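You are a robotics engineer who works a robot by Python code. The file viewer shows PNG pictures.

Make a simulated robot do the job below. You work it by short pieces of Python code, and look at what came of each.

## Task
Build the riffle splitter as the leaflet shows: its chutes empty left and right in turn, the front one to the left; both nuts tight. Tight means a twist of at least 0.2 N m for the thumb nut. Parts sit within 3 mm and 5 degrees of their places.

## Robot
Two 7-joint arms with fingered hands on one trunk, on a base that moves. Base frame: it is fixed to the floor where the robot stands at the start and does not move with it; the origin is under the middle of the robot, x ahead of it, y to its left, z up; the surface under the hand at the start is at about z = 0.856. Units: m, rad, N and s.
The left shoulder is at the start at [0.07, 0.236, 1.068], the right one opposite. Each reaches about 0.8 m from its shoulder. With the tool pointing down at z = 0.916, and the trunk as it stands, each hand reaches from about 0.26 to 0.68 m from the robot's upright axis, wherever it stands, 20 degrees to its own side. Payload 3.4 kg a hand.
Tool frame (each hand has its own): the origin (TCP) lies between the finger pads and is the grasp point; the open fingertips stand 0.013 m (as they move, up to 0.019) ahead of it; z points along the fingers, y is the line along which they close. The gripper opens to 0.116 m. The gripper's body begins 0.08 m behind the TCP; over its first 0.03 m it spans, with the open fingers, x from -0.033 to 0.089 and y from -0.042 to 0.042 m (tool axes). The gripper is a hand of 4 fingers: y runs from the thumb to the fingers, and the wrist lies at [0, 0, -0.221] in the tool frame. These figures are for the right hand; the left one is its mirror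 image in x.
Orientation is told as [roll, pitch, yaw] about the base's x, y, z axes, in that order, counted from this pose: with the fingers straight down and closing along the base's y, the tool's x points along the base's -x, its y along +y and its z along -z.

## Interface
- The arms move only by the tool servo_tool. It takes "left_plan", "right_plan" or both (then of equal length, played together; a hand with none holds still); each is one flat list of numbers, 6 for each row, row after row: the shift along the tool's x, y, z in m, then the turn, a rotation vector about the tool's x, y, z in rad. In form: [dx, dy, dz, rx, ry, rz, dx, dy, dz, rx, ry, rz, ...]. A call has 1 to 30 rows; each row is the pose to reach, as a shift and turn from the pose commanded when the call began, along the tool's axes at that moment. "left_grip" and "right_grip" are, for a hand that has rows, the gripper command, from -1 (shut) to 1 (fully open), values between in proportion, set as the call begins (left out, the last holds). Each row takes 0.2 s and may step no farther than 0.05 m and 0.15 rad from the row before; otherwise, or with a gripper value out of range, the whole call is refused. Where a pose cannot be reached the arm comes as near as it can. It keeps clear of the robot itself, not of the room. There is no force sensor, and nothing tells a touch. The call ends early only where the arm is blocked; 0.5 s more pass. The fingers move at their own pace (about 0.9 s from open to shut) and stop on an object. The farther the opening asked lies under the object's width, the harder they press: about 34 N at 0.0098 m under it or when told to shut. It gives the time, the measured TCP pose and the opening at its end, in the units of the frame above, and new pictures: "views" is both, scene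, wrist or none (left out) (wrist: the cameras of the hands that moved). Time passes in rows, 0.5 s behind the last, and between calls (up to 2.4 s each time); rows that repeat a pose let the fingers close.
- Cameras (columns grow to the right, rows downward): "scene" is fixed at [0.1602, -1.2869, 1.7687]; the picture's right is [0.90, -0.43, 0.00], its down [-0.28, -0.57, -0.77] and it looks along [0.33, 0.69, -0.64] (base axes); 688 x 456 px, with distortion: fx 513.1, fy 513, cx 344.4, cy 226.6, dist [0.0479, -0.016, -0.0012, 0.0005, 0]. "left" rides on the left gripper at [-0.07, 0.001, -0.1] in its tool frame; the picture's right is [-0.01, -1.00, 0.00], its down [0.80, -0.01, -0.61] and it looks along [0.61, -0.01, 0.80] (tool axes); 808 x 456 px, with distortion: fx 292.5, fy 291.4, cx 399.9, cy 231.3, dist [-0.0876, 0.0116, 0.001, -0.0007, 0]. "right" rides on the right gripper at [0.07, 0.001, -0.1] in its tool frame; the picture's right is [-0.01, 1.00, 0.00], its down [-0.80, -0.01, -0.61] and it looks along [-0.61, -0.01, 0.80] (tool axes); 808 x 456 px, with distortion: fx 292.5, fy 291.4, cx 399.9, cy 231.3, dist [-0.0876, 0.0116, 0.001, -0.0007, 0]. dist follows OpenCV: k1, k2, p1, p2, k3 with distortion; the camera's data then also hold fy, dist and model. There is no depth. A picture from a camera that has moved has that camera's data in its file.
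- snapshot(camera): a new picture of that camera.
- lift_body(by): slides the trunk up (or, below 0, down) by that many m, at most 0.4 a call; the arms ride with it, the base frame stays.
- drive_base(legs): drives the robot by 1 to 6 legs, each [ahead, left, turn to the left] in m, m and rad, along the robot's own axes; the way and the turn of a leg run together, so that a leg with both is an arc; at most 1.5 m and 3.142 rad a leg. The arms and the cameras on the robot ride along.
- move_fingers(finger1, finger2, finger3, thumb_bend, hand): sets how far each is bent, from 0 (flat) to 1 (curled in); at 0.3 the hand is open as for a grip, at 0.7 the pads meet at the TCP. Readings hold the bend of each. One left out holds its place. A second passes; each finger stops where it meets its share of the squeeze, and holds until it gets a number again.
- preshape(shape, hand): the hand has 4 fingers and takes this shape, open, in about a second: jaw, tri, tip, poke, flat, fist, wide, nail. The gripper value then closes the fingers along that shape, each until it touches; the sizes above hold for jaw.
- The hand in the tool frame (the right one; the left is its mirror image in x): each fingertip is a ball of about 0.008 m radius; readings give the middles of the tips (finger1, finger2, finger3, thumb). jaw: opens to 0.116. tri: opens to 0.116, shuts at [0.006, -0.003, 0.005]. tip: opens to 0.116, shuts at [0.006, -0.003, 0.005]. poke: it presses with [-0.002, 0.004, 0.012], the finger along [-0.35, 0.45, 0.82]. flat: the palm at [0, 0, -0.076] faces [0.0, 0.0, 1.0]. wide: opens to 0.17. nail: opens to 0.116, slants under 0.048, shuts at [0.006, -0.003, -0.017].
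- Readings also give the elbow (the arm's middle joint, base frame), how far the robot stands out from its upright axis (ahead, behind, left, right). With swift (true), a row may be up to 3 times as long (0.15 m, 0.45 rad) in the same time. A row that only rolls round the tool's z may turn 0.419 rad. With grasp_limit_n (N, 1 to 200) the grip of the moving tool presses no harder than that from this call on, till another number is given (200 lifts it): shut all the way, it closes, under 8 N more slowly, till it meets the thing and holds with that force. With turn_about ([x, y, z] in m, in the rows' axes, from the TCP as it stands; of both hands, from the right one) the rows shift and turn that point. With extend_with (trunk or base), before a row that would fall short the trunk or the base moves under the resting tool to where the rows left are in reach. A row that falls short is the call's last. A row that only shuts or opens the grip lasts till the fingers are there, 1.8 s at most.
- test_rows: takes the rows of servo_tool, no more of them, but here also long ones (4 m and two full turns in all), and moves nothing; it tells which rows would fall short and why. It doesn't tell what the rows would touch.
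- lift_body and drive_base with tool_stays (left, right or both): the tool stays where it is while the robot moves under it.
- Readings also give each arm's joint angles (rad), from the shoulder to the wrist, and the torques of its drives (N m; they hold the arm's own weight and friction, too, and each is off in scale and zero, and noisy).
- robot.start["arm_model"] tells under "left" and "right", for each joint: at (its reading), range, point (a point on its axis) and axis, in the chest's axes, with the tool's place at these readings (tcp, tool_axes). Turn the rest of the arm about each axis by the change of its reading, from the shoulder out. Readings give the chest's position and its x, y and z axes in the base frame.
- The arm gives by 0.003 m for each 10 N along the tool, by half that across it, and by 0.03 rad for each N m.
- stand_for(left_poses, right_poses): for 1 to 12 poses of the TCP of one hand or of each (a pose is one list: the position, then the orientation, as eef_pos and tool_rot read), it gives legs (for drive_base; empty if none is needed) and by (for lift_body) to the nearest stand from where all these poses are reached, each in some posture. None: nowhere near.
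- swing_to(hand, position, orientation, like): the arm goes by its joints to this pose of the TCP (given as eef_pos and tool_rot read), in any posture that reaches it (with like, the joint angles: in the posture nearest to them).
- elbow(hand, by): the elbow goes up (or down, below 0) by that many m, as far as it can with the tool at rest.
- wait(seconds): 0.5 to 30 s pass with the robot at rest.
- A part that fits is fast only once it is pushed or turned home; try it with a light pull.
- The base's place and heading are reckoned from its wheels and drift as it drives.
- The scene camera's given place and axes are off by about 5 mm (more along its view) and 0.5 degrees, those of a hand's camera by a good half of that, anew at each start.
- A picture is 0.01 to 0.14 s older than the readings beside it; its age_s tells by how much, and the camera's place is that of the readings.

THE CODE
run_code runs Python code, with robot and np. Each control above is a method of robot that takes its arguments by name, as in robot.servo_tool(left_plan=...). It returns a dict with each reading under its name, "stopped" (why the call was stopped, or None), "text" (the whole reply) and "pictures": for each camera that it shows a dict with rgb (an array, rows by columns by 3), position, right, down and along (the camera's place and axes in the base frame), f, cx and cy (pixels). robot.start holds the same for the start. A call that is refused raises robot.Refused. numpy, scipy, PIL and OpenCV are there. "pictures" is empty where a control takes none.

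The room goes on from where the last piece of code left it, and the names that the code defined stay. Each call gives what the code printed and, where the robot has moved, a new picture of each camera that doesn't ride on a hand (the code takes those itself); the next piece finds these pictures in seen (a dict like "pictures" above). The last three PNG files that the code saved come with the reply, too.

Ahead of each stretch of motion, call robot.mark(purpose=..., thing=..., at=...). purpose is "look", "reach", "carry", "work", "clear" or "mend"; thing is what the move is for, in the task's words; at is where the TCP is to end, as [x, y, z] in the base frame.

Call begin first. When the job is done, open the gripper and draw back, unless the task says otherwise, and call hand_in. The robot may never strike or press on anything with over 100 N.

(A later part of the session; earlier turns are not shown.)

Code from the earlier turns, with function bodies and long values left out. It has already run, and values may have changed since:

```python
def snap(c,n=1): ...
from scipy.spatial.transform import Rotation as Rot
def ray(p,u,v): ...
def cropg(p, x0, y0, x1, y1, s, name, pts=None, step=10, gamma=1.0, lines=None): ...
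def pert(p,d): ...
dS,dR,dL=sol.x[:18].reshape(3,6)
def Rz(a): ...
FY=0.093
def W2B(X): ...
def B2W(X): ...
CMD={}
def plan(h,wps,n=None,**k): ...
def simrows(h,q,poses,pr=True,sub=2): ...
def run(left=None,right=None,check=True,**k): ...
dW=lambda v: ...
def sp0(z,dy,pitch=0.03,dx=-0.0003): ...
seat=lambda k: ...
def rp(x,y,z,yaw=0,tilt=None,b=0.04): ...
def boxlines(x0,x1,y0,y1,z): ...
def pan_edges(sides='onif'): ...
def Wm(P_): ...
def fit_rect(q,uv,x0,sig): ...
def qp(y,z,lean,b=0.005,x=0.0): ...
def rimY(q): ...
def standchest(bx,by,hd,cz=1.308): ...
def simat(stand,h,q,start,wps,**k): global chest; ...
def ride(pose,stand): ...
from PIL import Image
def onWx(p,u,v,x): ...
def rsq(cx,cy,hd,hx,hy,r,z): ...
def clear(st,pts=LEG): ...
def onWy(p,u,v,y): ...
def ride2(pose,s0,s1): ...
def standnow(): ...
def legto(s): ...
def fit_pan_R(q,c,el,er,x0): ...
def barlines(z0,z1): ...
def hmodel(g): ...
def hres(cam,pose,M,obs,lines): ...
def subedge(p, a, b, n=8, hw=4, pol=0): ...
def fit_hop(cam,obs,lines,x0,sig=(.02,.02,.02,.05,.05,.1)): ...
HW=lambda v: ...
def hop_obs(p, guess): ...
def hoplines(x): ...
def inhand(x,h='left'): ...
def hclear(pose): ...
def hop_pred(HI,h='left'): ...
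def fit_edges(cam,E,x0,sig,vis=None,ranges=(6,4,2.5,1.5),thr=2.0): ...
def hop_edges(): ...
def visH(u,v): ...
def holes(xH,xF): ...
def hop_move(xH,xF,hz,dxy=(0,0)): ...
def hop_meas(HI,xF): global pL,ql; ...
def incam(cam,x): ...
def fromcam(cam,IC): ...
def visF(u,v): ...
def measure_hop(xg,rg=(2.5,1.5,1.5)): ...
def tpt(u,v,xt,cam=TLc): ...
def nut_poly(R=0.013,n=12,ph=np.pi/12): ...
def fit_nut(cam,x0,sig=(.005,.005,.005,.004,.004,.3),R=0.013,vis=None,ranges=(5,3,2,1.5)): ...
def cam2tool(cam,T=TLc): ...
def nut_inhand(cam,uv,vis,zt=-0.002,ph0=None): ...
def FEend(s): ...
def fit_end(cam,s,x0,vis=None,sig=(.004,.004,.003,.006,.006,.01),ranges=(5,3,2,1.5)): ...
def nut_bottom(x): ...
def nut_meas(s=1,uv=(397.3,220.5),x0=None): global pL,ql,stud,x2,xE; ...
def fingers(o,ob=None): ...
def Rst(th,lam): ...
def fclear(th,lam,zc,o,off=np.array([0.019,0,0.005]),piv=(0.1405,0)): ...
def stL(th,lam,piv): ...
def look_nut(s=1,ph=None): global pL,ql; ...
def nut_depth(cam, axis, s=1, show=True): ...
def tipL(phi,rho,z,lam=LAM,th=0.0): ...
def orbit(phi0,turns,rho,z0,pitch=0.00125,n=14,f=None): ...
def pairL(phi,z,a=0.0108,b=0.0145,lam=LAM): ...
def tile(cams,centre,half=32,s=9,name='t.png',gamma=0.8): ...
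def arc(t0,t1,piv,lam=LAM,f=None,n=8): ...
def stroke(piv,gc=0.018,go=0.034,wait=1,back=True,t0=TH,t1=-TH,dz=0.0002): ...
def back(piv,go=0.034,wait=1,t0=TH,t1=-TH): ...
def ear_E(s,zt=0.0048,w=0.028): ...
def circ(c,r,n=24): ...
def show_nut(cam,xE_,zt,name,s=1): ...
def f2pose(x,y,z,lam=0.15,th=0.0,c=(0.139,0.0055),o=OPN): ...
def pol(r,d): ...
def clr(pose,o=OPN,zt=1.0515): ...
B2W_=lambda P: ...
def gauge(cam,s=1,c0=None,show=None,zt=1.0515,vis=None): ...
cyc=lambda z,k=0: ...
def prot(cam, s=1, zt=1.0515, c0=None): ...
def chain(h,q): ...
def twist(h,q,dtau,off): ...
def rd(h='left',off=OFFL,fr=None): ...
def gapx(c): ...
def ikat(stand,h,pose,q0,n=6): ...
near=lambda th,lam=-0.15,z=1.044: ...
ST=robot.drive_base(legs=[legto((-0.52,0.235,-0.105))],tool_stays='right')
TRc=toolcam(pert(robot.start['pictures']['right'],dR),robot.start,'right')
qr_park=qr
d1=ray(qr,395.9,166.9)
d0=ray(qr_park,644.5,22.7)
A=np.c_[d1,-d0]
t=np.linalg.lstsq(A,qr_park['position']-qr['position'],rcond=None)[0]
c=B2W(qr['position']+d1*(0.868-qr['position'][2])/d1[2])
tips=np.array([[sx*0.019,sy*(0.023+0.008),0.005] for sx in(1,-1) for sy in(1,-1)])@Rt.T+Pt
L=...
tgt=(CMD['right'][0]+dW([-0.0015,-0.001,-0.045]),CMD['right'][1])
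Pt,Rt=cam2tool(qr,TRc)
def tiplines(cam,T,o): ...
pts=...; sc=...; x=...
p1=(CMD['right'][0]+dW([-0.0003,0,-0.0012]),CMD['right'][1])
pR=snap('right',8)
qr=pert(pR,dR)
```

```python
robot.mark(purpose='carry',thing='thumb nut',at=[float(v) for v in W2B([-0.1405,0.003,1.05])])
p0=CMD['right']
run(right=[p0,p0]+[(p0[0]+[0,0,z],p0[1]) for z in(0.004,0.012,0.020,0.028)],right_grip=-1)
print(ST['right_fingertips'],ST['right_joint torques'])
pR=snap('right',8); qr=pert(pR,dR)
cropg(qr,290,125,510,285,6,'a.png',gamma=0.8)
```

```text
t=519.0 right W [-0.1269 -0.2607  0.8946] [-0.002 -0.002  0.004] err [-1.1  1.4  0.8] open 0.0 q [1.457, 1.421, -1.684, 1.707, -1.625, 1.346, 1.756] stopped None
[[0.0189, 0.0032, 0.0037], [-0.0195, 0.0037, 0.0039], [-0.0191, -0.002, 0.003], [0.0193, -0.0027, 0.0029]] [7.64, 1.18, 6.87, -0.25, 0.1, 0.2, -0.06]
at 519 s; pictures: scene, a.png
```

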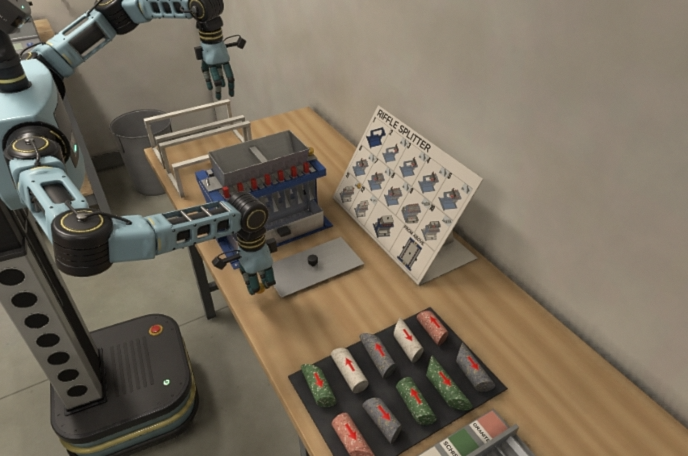

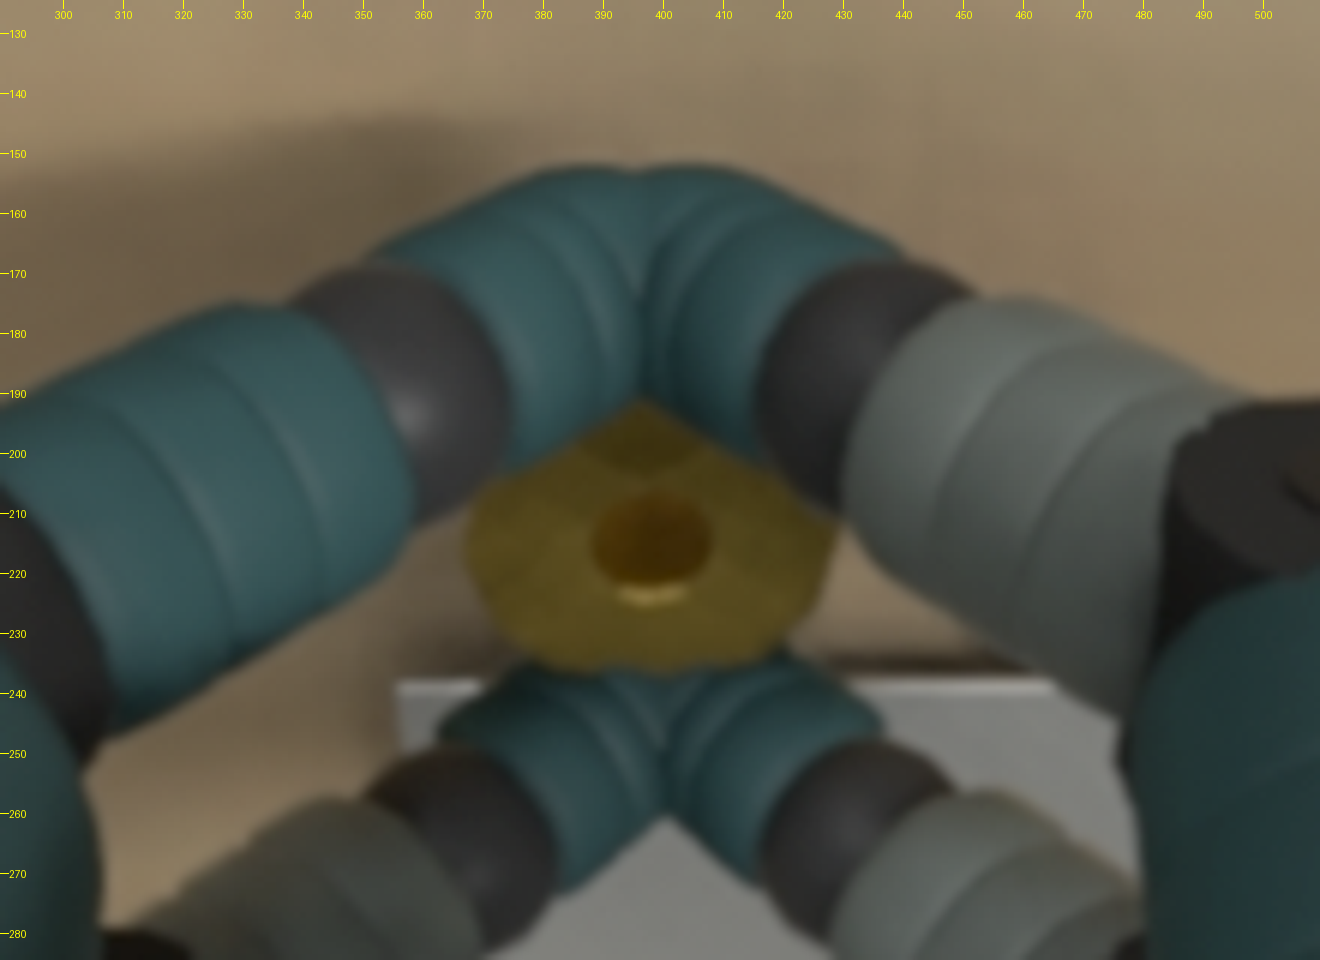

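```python
def rl(x,y,z,lam,th=0.0,b=0.04): return (W2B([x,y,z]),Rz(FY)@Rst(th,lam),b)
wps=[rl(-0.165,-0.205,1.02,-0.02,b=0.07),rl(-0.168,-0.08,1.095,-0.04,b=0.06),rl(-0.15,0.001,1.088,-0.05)]
ps=plan('right',wps,v=0.04); print(len(ps)); simrows('right',ST['right_joint angles'],ps)
run(right=ps)
pR=snap('right',8); qr=pert(pR,dR); Image.fromarray(pR['rgb']).resize((1616,912),Image.BICUBIC).save('r.png')
```

```text
10
[ 1.8   1.   -1.42  2.15 -1.32  1.76  2.65] maxerr 0.0 0.0 elbow [ 0.23 -0.45  0.04]
t=521.6 right W [-0.1508  0.0028  1.0895] [-0.001 -0.043 -0.002] err [-0.8  1.8  1.5] open 0.0 q [1.876, 1.005, -1.499, 2.155, -1.292, 1.731, 2.646] stopped None
at 522 s; pictures: scene, r.png
```

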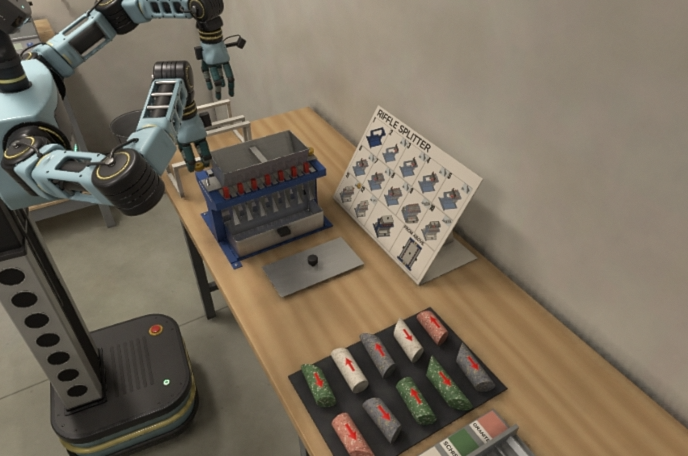

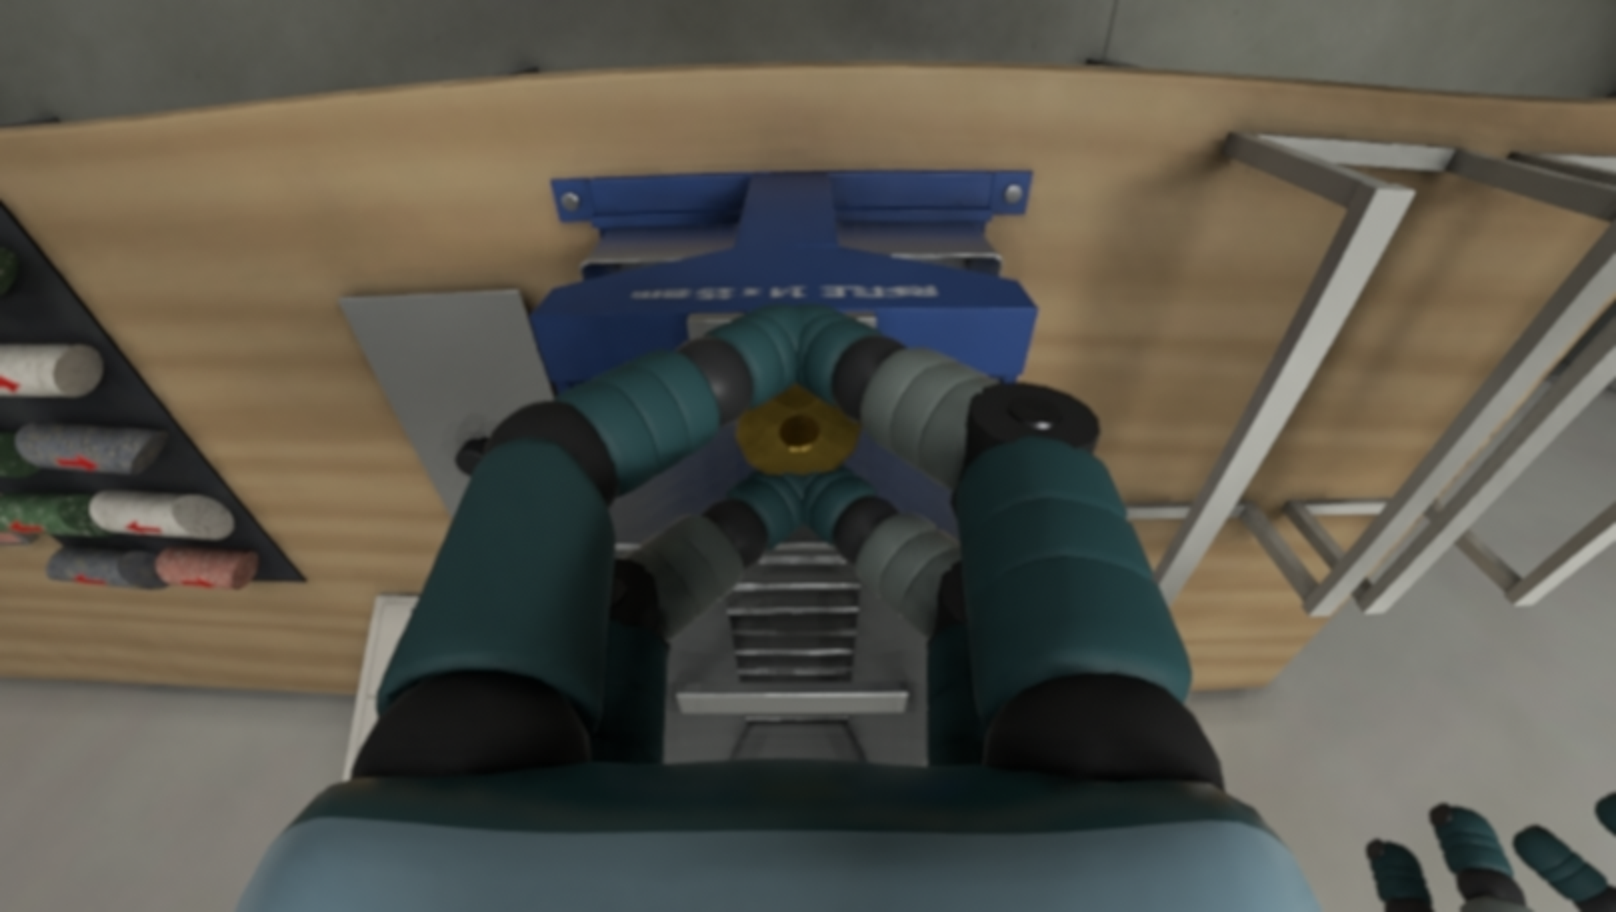

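```python
def FEn():
    s=-1
    return [([s*0.1505,0.034,0],[s*0.1505,0.077,0],14),([s*0.1505,-0.034,0],[s*0.1505,-0.077,0],14),([s*0.129,0.078,0],[s*0.1495,0.078,0],8),([s*0.129,-0.078,0],[s*0.1495,-0.078,0],8),
            ([s*0.1505,0.03,-0.169],[s*0.1505,0.108,-0.169],6),([s*0.1505,-0.03,-0.169],[s*0.1505,-0.108,-0.169],6)]
def near_meas(x0,uv=(398.6,216),name='a.png',ranges=(6,4,2.5,1.5)):
    global pR,qr
    pR=snap('right',8); qr=pert(pR,dR); Pt,Rt=cam2tool(qr,TRc)
    vis=lambda u,v: v<186 and not(290<u<500 and v>176) and not (335<u<460 and v>150)
    x,sc,e,pts=fit_edges(qr,FEn(),x0,(.004,.004,.002,.004,.004,.01),vis,ranges=ranges)
    stud=Rot.from_rotvec(x[3:]).apply([-0.1405,0,0.0245])+x[:3]
    d=Rt.T@ray(qr,*uv); o=Rt.T@(qr['position']-Pt); ct=o+d*(-0.001-o[2])/d[2]; top=B2W(Pt+Rt@ct); bot=B2W(Pt+Rt@(ct+[0,0,0.015]))
    print('frame',x.round(4),round(sc,2),'stud',stud.round(4)); print('tcp',B2W(Pt).round(4),'nut in tool',ct.round(4),'bottom-stud',((bot-stud)*1000).round(1),'top-stud',((top-stud)*1000).round(1))
    cropg(qr,240,70,560,300,4.5,name,pts=np.vstack([pts,Wm(np.array([stud,top]))]),gamma=0.8)
    return x,stud
xN,studN=near_meas(np.array([0.003,0.001,1.027,0,0,0.004]))
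cropg(qr,355,180,445,255,12,'b.png',gamma=0.7)
```

```text
frame [ 0.0028 -0.0002  1.028  -0.0003  0.0054  0.0075] 0.78 stud [-0.1375 -0.0012  1.0533]
tcp [-0.149   0.0035  1.0924] nut in tool [ 0.0006  0.0007 -0.001 ] bottom-stud [-11.6   5.4  25.1] top-stud [-12.2   5.4  40.1]
at 522 s; pictures: a.png, b.png
```

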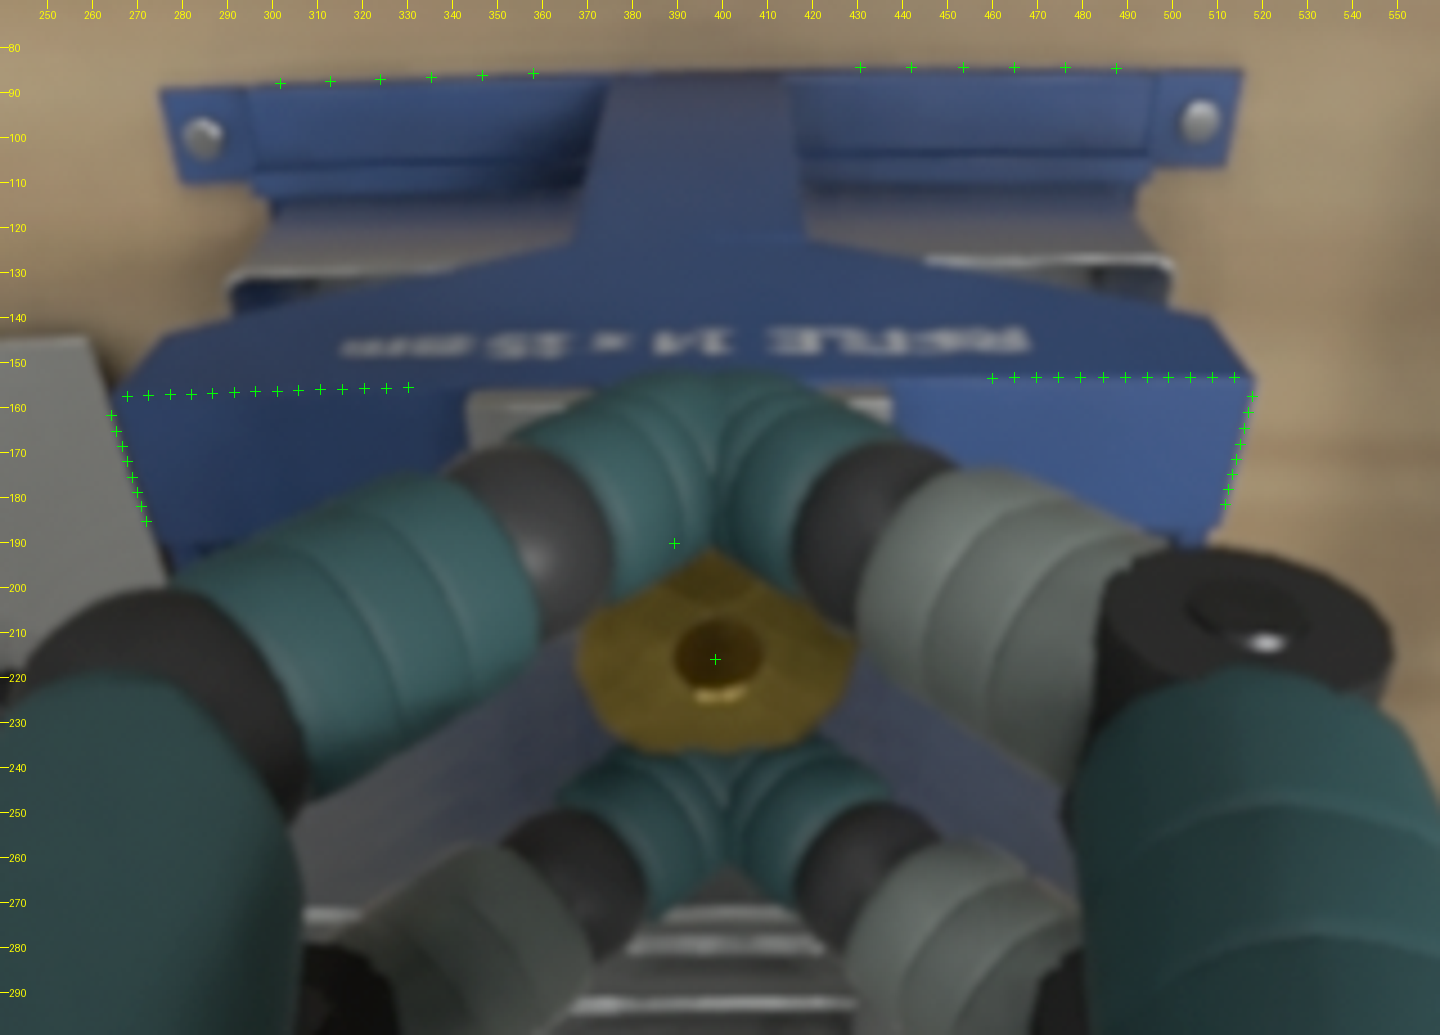

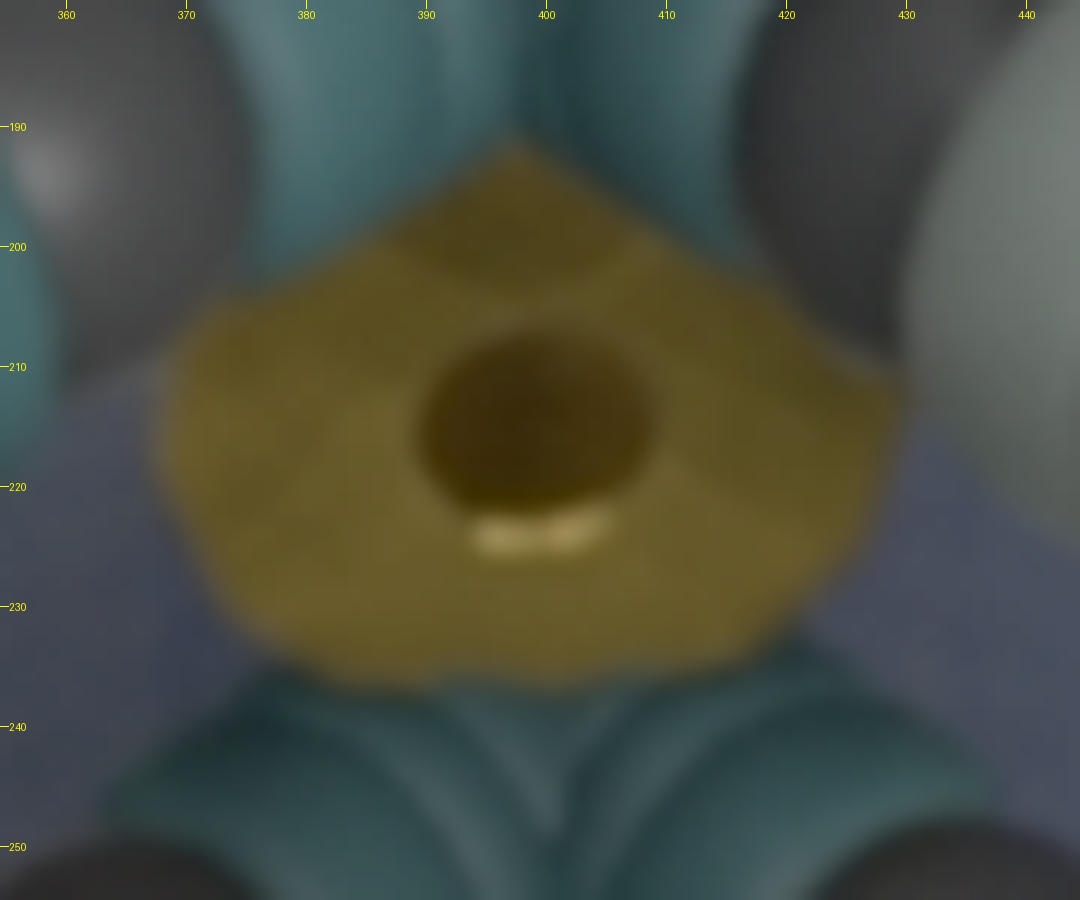

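```python
def shift(h,d,lam=None,about=(0,0,0.015)):
    p,R=CMD[h]
    if lam is None: return (p+dW(d),R)
    R2=Rz(FY)@Rst(0,lam); a=np.array(about); return (p+R@a+dW(d)-R2@a,R2)
w1=(*shift('right',[0.009,-0.005,-0.005],-0.055),0.004); w2=shift('right',[0.0112,-0.0052,-0.019],-0.06)
run(right=plan('right',[w1,w2],v=0.012,v0=0.006,v1=0.003,acc=0.005))
print(ST['right_joint torques'])
xN,studN=near_meas(xN)
```

```text
t=523.2 right W [-0.1394 -0.002   1.07  ] [ 0.002 -0.06  -0.001] err [-0.5  2.2  1. ] open 0.0 q [1.834, 1.021, -1.524, 2.155, -1.36, 1.686, 2.616] stopped None
[7.93, -0.74, 6.05, -0.99, -0.07, -0.02, -0.06]
frame [ 0.004  -0.0008  1.0269 -0.0012  0.0042  0.0074] 0.79 stud [-0.1364 -0.0018  1.052 ]
tcp [-0.1375 -0.0028  1.0723] nut in tool [ 0.0006  0.0007 -0.001 ] bottom-stud [-0.8 -0.3  6.2] top-stud [-1.8 -0.3 21.2]
at 523 s; pictures: scene, a.png
```

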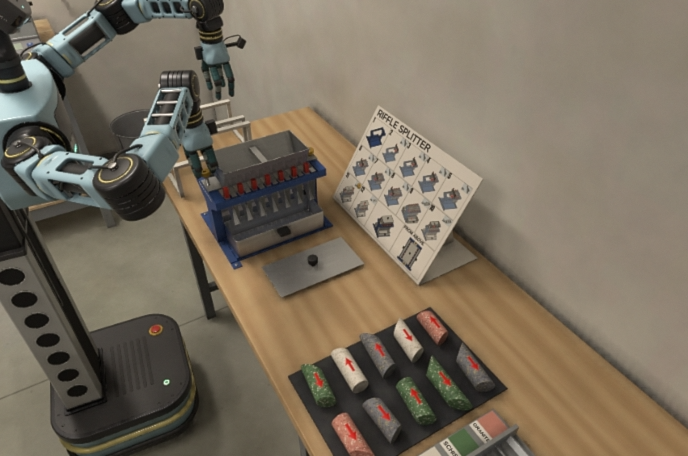

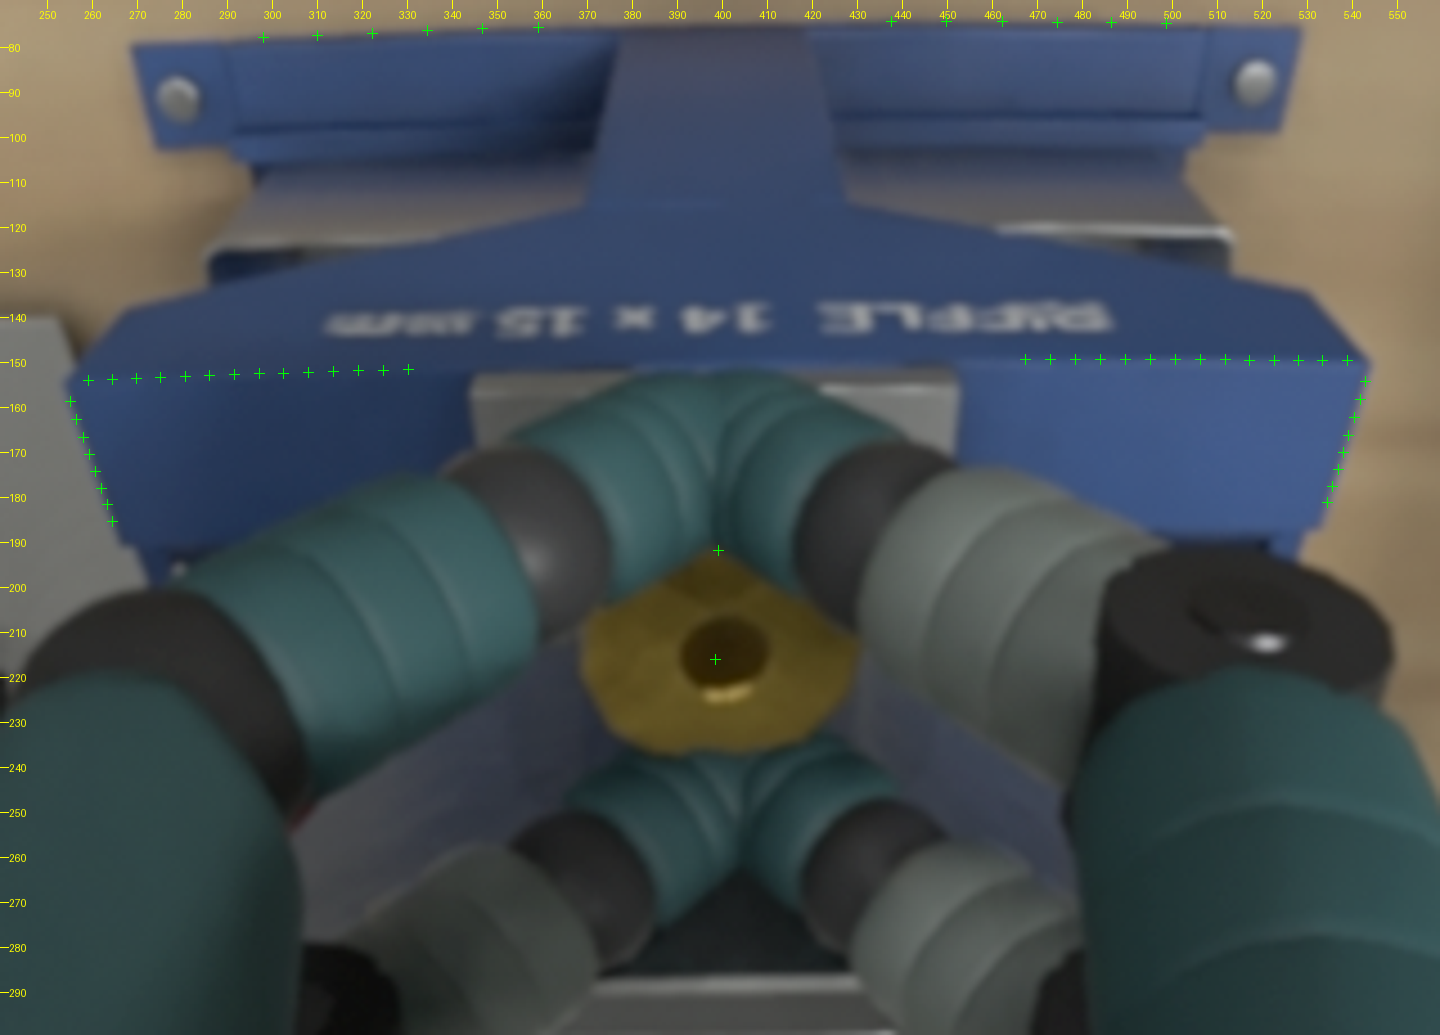

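```python
print(ST['right_fingertips'])
def nut_in_R(cam,uv,vis,R=0.0132,show='b.png'):
    Pt,Rt=cam2tool(cam,TRc); best=None
    d=Rt.T@ray(cam,*uv); o=Rt.T@(cam['position']-Pt); c=B2W(Pt+Rt@(o+d*(-0.0005-o[2])/d[2]))
    a=np.linspace(0,2*np.pi,17); V=np.c_[0.0043*np.cos(a),0.0043*np.sin(a),0*a]
    E=nut_poly(R)+[(V[i],V[i+1],2) for i in range(16)]
    out=[]
    for ph in np.arange(0,np.pi/6,0.13):
        r=fit_edges(cam,E,np.r_[c,0,-0.06,ph],(.004,.004,.002,.2,.2,.3),vis,ranges=(3,2,1.5,1.2))
        x=r[0]; n=Rot.from_rotvec(x[3:]).apply([0,0,1]); print(x[:3].round(4),n.round(3),round(r[1],2),(Rt.T@(W2B(x[:3])-Pt)).round(4)); out.append(r)
    best=max(out,key=lambda r:r[1])
    cropg(cam,355,180,445,255,12,show,gamma=0.7,pts=best[3]); return best[0]
visn=lambda u,v:(np.hypot(u-400.5,v-215)<13 and v<221) or (v>207 and not(u>420 and v<213) and not (387<u<420 and v>230) and np.hypot(u-400.5,v-215)>13)
xn=nut_in_R(qr,(400.5,215.5),visn)
```

```text
[[0.0189, 0.0032, 0.0037], [-0.0191, 0.0053, 0.0053], [-0.0192, -0.0003, 0.0026], [0.019, -0.003, 0.0024]]
[-0.1388 -0.0013  1.0737] [-0.085  0.141  0.986] 0.86 [ 0.0012  0.0016 -0.0015]
[-0.1386 -0.0013  1.0734] [-0.083  0.129  0.988] 0.85 [ 0.001   0.0015 -0.0012]
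[-0.1388 -0.0013  1.0737] [-0.07   0.129  0.989] 0.89 [ 0.0013  0.0015 -0.0016]
[-0.1385 -0.0013  1.0733] [-0.078  0.126  0.989] 0.87 [ 0.0009  0.0016 -0.0011]
[-0.1387 -0.0013  1.0737] [-0.085  0.135  0.987] 0.88 [ 0.0012  0.0015 -0.0015]
at 523 s; pictures: b.png
```

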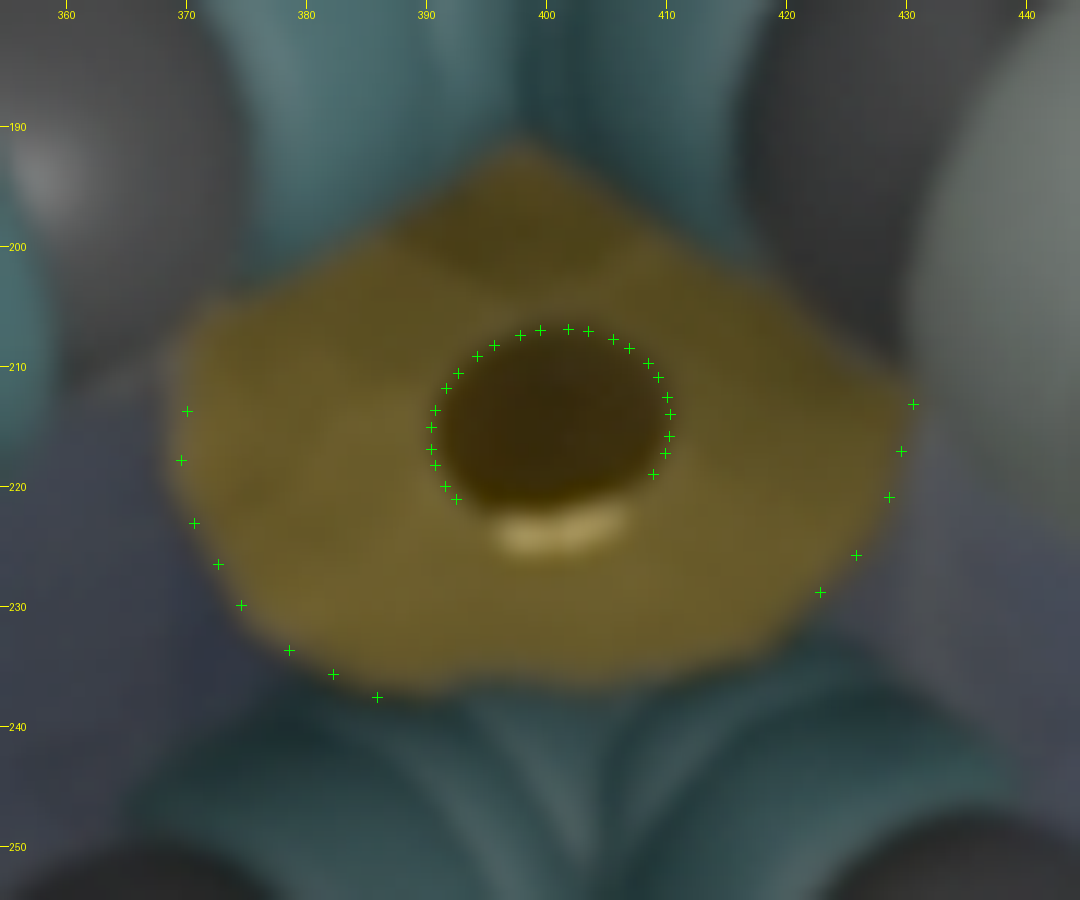

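```python
def nut_move(xn,dbot,n_des=(-0.06,0,1),extra=0.0):
    n=Rot.from_rotvec(xn[3:]).apply([0,0,1]); nd=np.array(n_des,float); nd/=np.linalg.norm(nd)
    rv=np.cross(n,nd)+np.array([extra,0,0]); dRw=Rot.from_rotvec(Rz(FY)@rv).as_matrix()
    p,R=CMD['right']; a=p+R@np.array([0,0,0.014]); return (a+dW(dbot)+dRw@(p-a),dRw@R)
tg=nut_move(xn,[0.0006,0.0013,-0.0042],n_des=(-0.07,0,1),extra=0.01)
run(right=plan('right',[tg],n=3))
print(ST['right_joint torques'],ST['right_fingertips'])
xN,studN=near_meas(xN)
xn=nut_in_R(qr,(401,215.5),visn); print('bottom-stud',((nut_bottom(xn)-studN)*1000).round(1))
```

```text
t=524.1 right W [-0.1392 -0.0031  1.0648] [ 0.139 -0.058 -0.001] err [-0.9  1.8  0.1] open 0.0 q [1.785, 1.115, -1.497, 2.155, -1.314, 1.59, 2.529] stopped None
[7.69, -0.67, 6.32, -1.27, 0.12, -0.1, -0.1] [[0.0189, 0.0032, 0.0037], [-0.0191, 0.0053, 0.0053], [-0.0192, -0.0003, 0.0026], [0.019, -0.003, 0.0024]]
frame [ 0.0025 -0.0013  1.0287 -0.0029  0.005   0.0069] 0.75 stud [-0.1379 -0.0022  1.0539]
tcp [-0.1379 -0.0036  1.0686] nut in tool [ 0.0006  0.0007 -0.001 ] bottom-stud [0.2 1.3 0.9] top-stud [-0.7 -0.8 15.7]
[-0.1397 -0.0025  1.0708] [-0.065 -0.014  0.998] 0.87 [ 0.0017  0.0015 -0.0021]
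[-0.1395 -0.0024  1.0706] [-0.075  0.004  0.997] 0.84 [ 0.0015  0.0015 -0.0019]
[-0.1396 -0.0024  1.0707] [-0.058 -0.004  0.998] 0.86 [ 0.0017  0.0015 -0.0021]
[-0.1396 -0.0024  1.0707] [-0.071 -0.009  0.997] 0.88 [ 0.0016  0.0015 -0.002 ]
[-0.1396 -0.0024  1.0707] [-0.064 -0.016  0.998] 0.87 [ 0.0016  0.0015 -0.002 ]
bottom-stud [-0.6 -0.1  1.8]
at 524 s; pictures: scene, a.png, b.png
```

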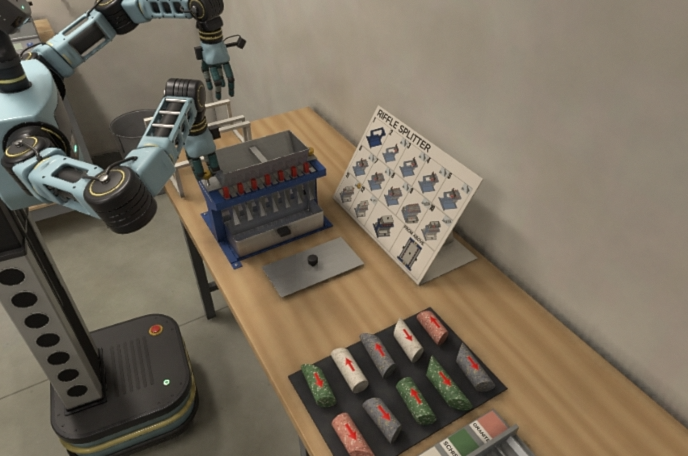

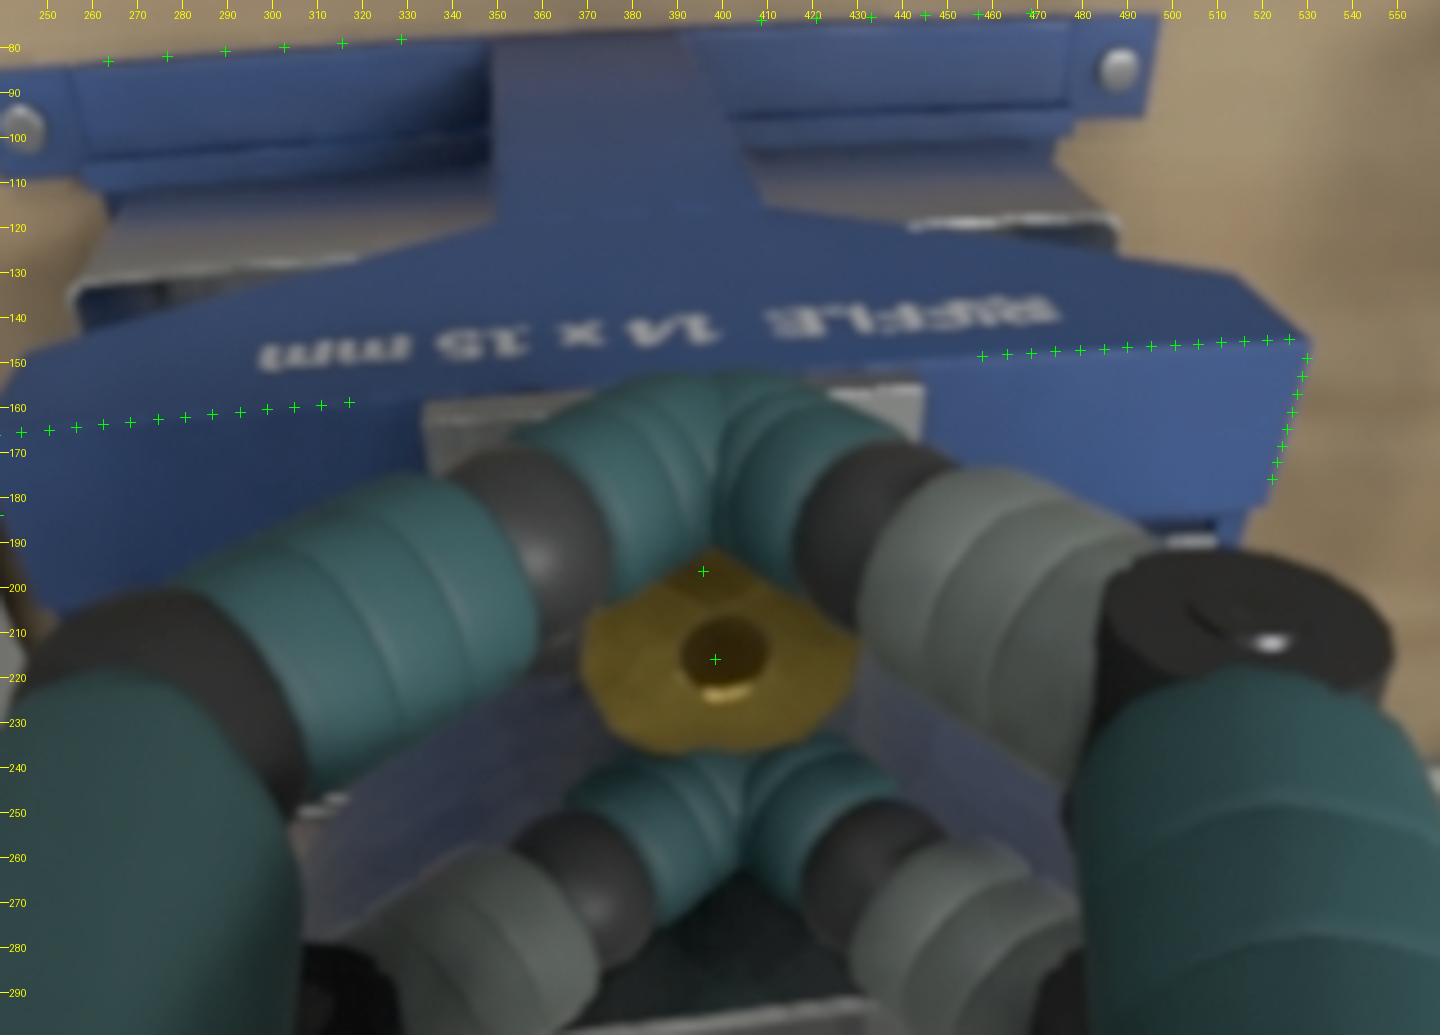

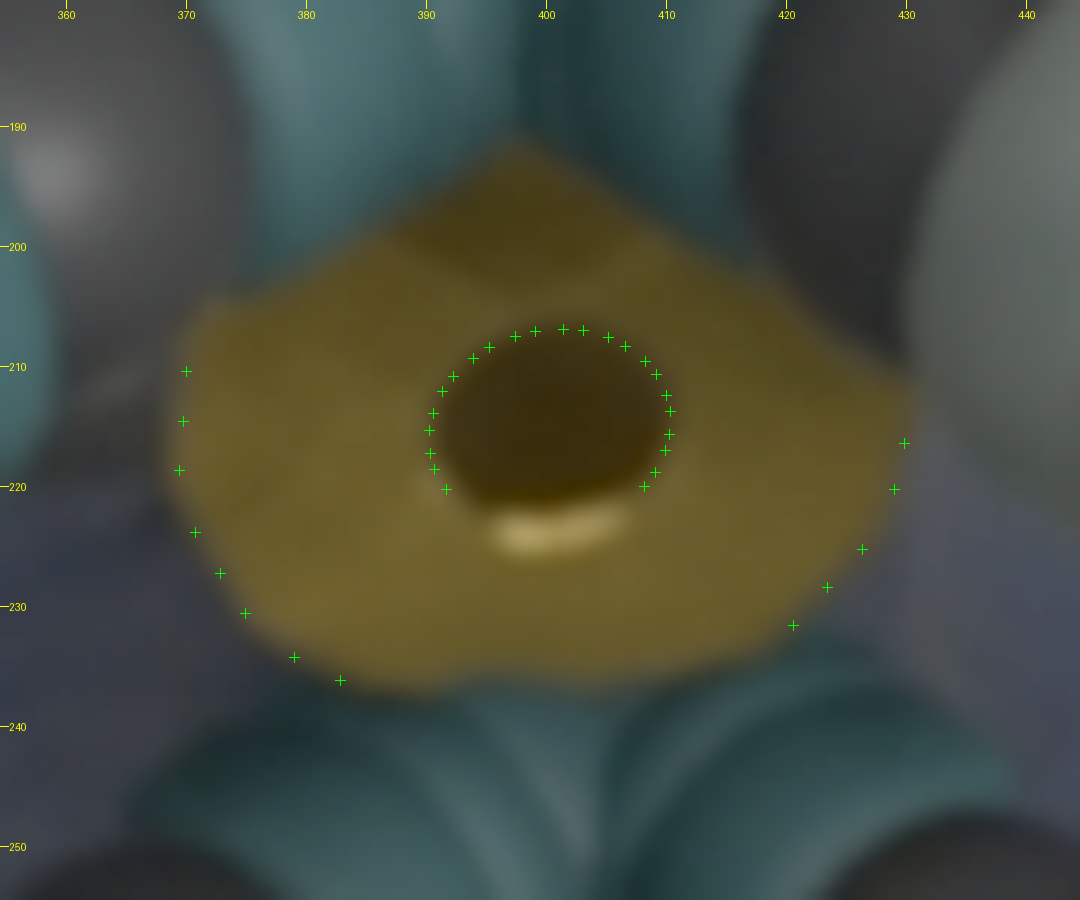

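```python
p,R=CMD['right']
run(right=[(p+dW([0.0003*k/4,0,-0.009*k/4]),R) for k in range(1,5)])
print(ST['right_joint torques'],ST['right_fingertips'])
xN,studN=near_meas(xN)
xn=nut_in_R(qr,(401,215.5),visn); print('bottom-stud',((nut_bottom(xn)-studN)*1000).round(1))
```

```text
t=525.3 right W [-0.1385 -0.0025  1.0572] [ 0.141 -0.058 -0.003] err [-0.4  2.3  1.5] open 0.0 q [1.768, 1.119, -1.508, 2.162, -1.332, 1.574, 2.529] stopped None
[7.74, -0.61, 6.03, -1.0, -0.07, -0.23, -0.04] [[0.0189, 0.0032, 0.0037], [-0.0191, 0.0053, 0.0053], [-0.0192, -0.0003, 0.0026], [0.019, -0.003, 0.0024]]
frame [ 0.0016 -0.0012  1.0275 -0.0045  0.0035  0.0073] 0.75 stud [-0.1388 -0.0022  1.0525]
tcp [-0.1377 -0.0027  1.0585] nut in tool [ 0.0006  0.0007 -0.001 ] bottom-stud [ 1.2  2.1 -7.8] top-stud [0.3 0.1 7. ]
[-0.1397 -0.0015  1.0609] [-0.057  0.004  0.998] 0.88 [ 0.0018  0.0015 -0.0023]
[-0.1395 -0.0015  1.0605] [-0.06   0.013  0.998] 0.85 [ 0.0016  0.0015 -0.002 ]
[-0.1396 -0.0015  1.0607] [-0.057  0.011  0.998] 0.89 [ 0.0018  0.0015 -0.0022]
[-0.1397 -0.0015  1.0609] [-0.07   0.018  0.997] 0.9 [ 0.0018  0.0015 -0.0023]
[-0.1397 -0.0015  1.0608] [-0.066  0.011  0.998] 0.88 [ 0.0018  0.0015 -0.0023]
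bottom-stud [ 0.1  0.4 -6.6]
at 525 s; pictures: scene, a.png, b.png
```

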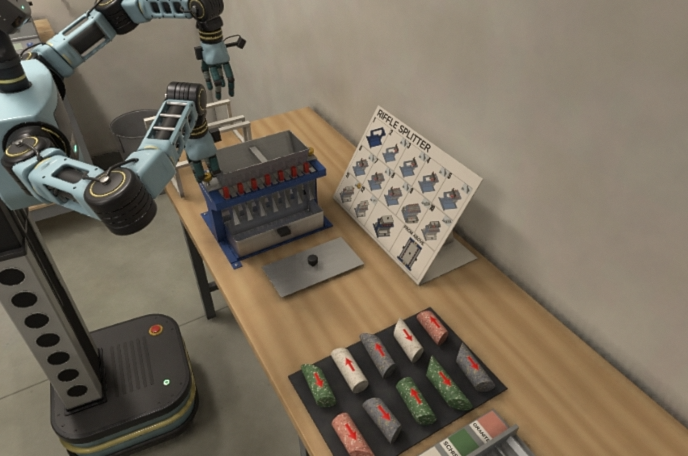

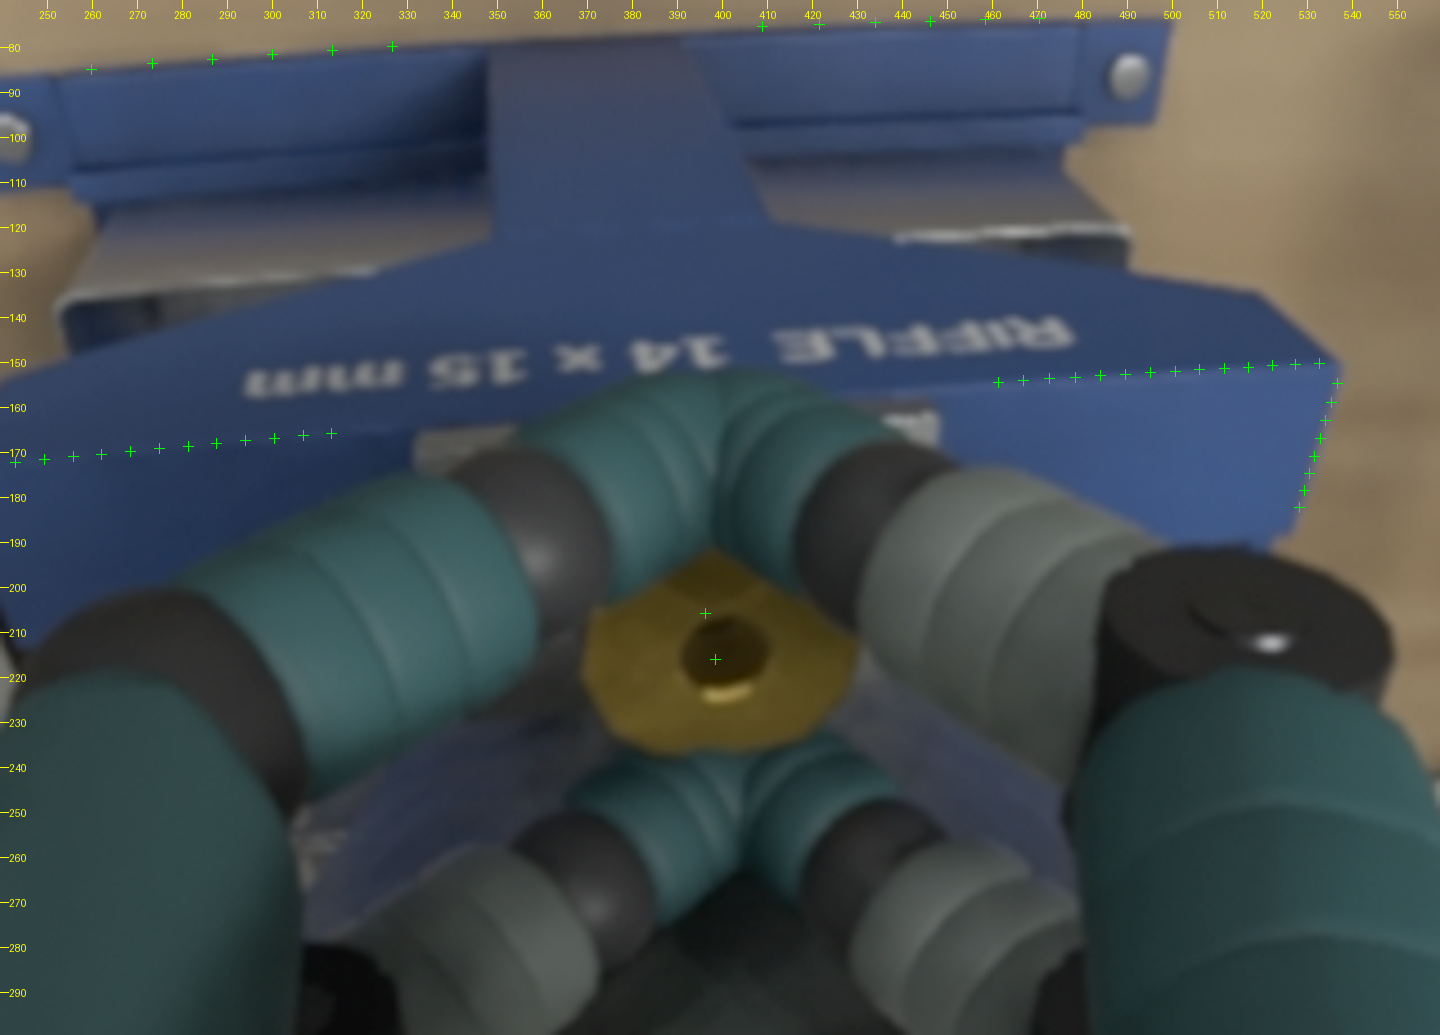

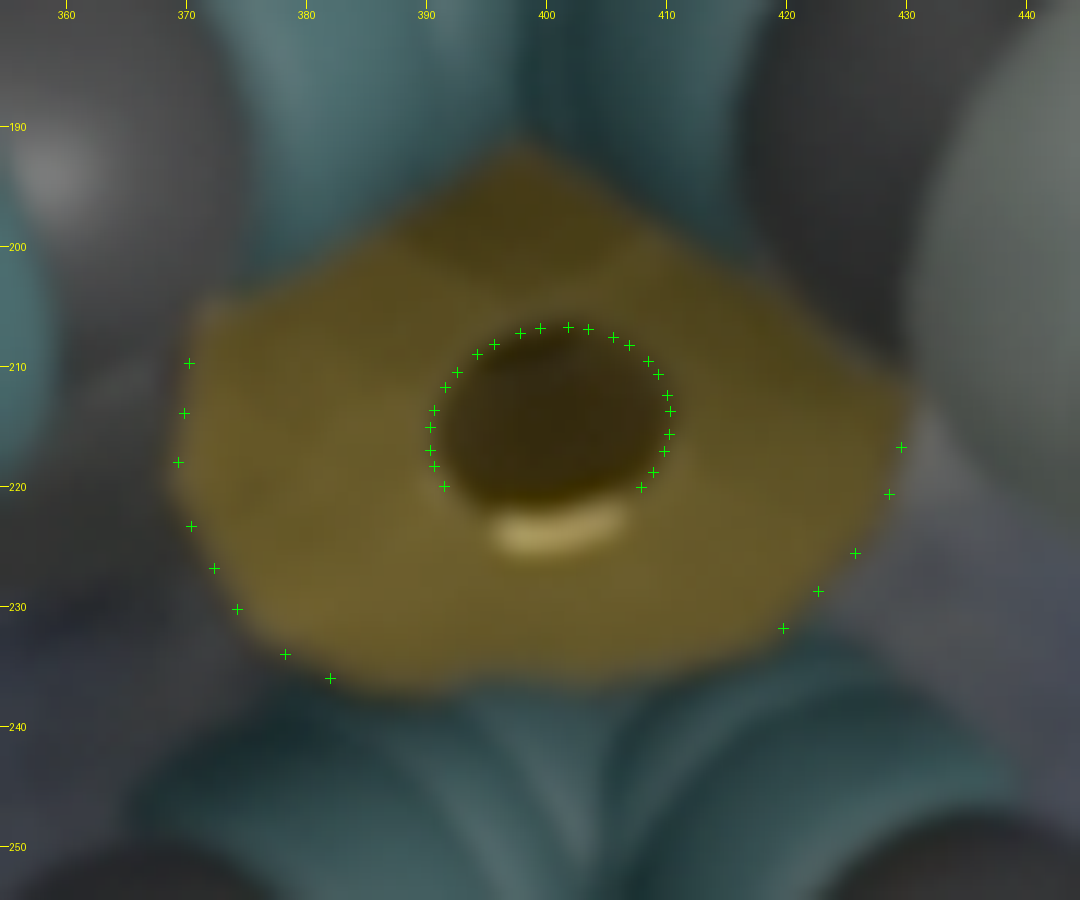

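```python
p,R=CMD['right']
run(right=[(p+dW([-0.0004*k/4,-0.0002*k/4,-0.0085*k/4]),R) for k in range(1,5)])
print(ST['right_joint torques'],ST['right_fingertips'])
xN,studN=near_meas(xN)
cropg(qr,355,180,445,255,12,'b.png',gamma=0.7)
```

```text
t=526.6 right W [-0.1393 -0.003   1.0501] [ 0.141 -0.055 -0.003] err [-0.9  2.1  2.9] open 0.0 q [1.754, 1.127, -1.515, 2.173, -1.349, 1.56, 2.527] stopped None
[7.12, -0.95, 5.15, 0.06, 0.59, 0.39, -0.06] [[0.0189, 0.0032, 0.0037], [-0.0191, 0.0053, 0.0053], [-0.0189, -0.0003, 0.0013], [0.019, -0.0027, 0.0011]]
frame [ 0.0005 -0.0018  1.028  -0.0053  0.0055  0.0069] 0.75 stud [-0.1399 -0.0026  1.0533]
tcp [-0.1389 -0.0041  1.052 ] nut in tool [ 0.0006  0.0007 -0.001 ] bottom-stud [  1.1   1.2 -15.1] top-stud [ 0.3 -0.9 -0.3]
at 527 s; pictures: scene, a.png, b.png
```

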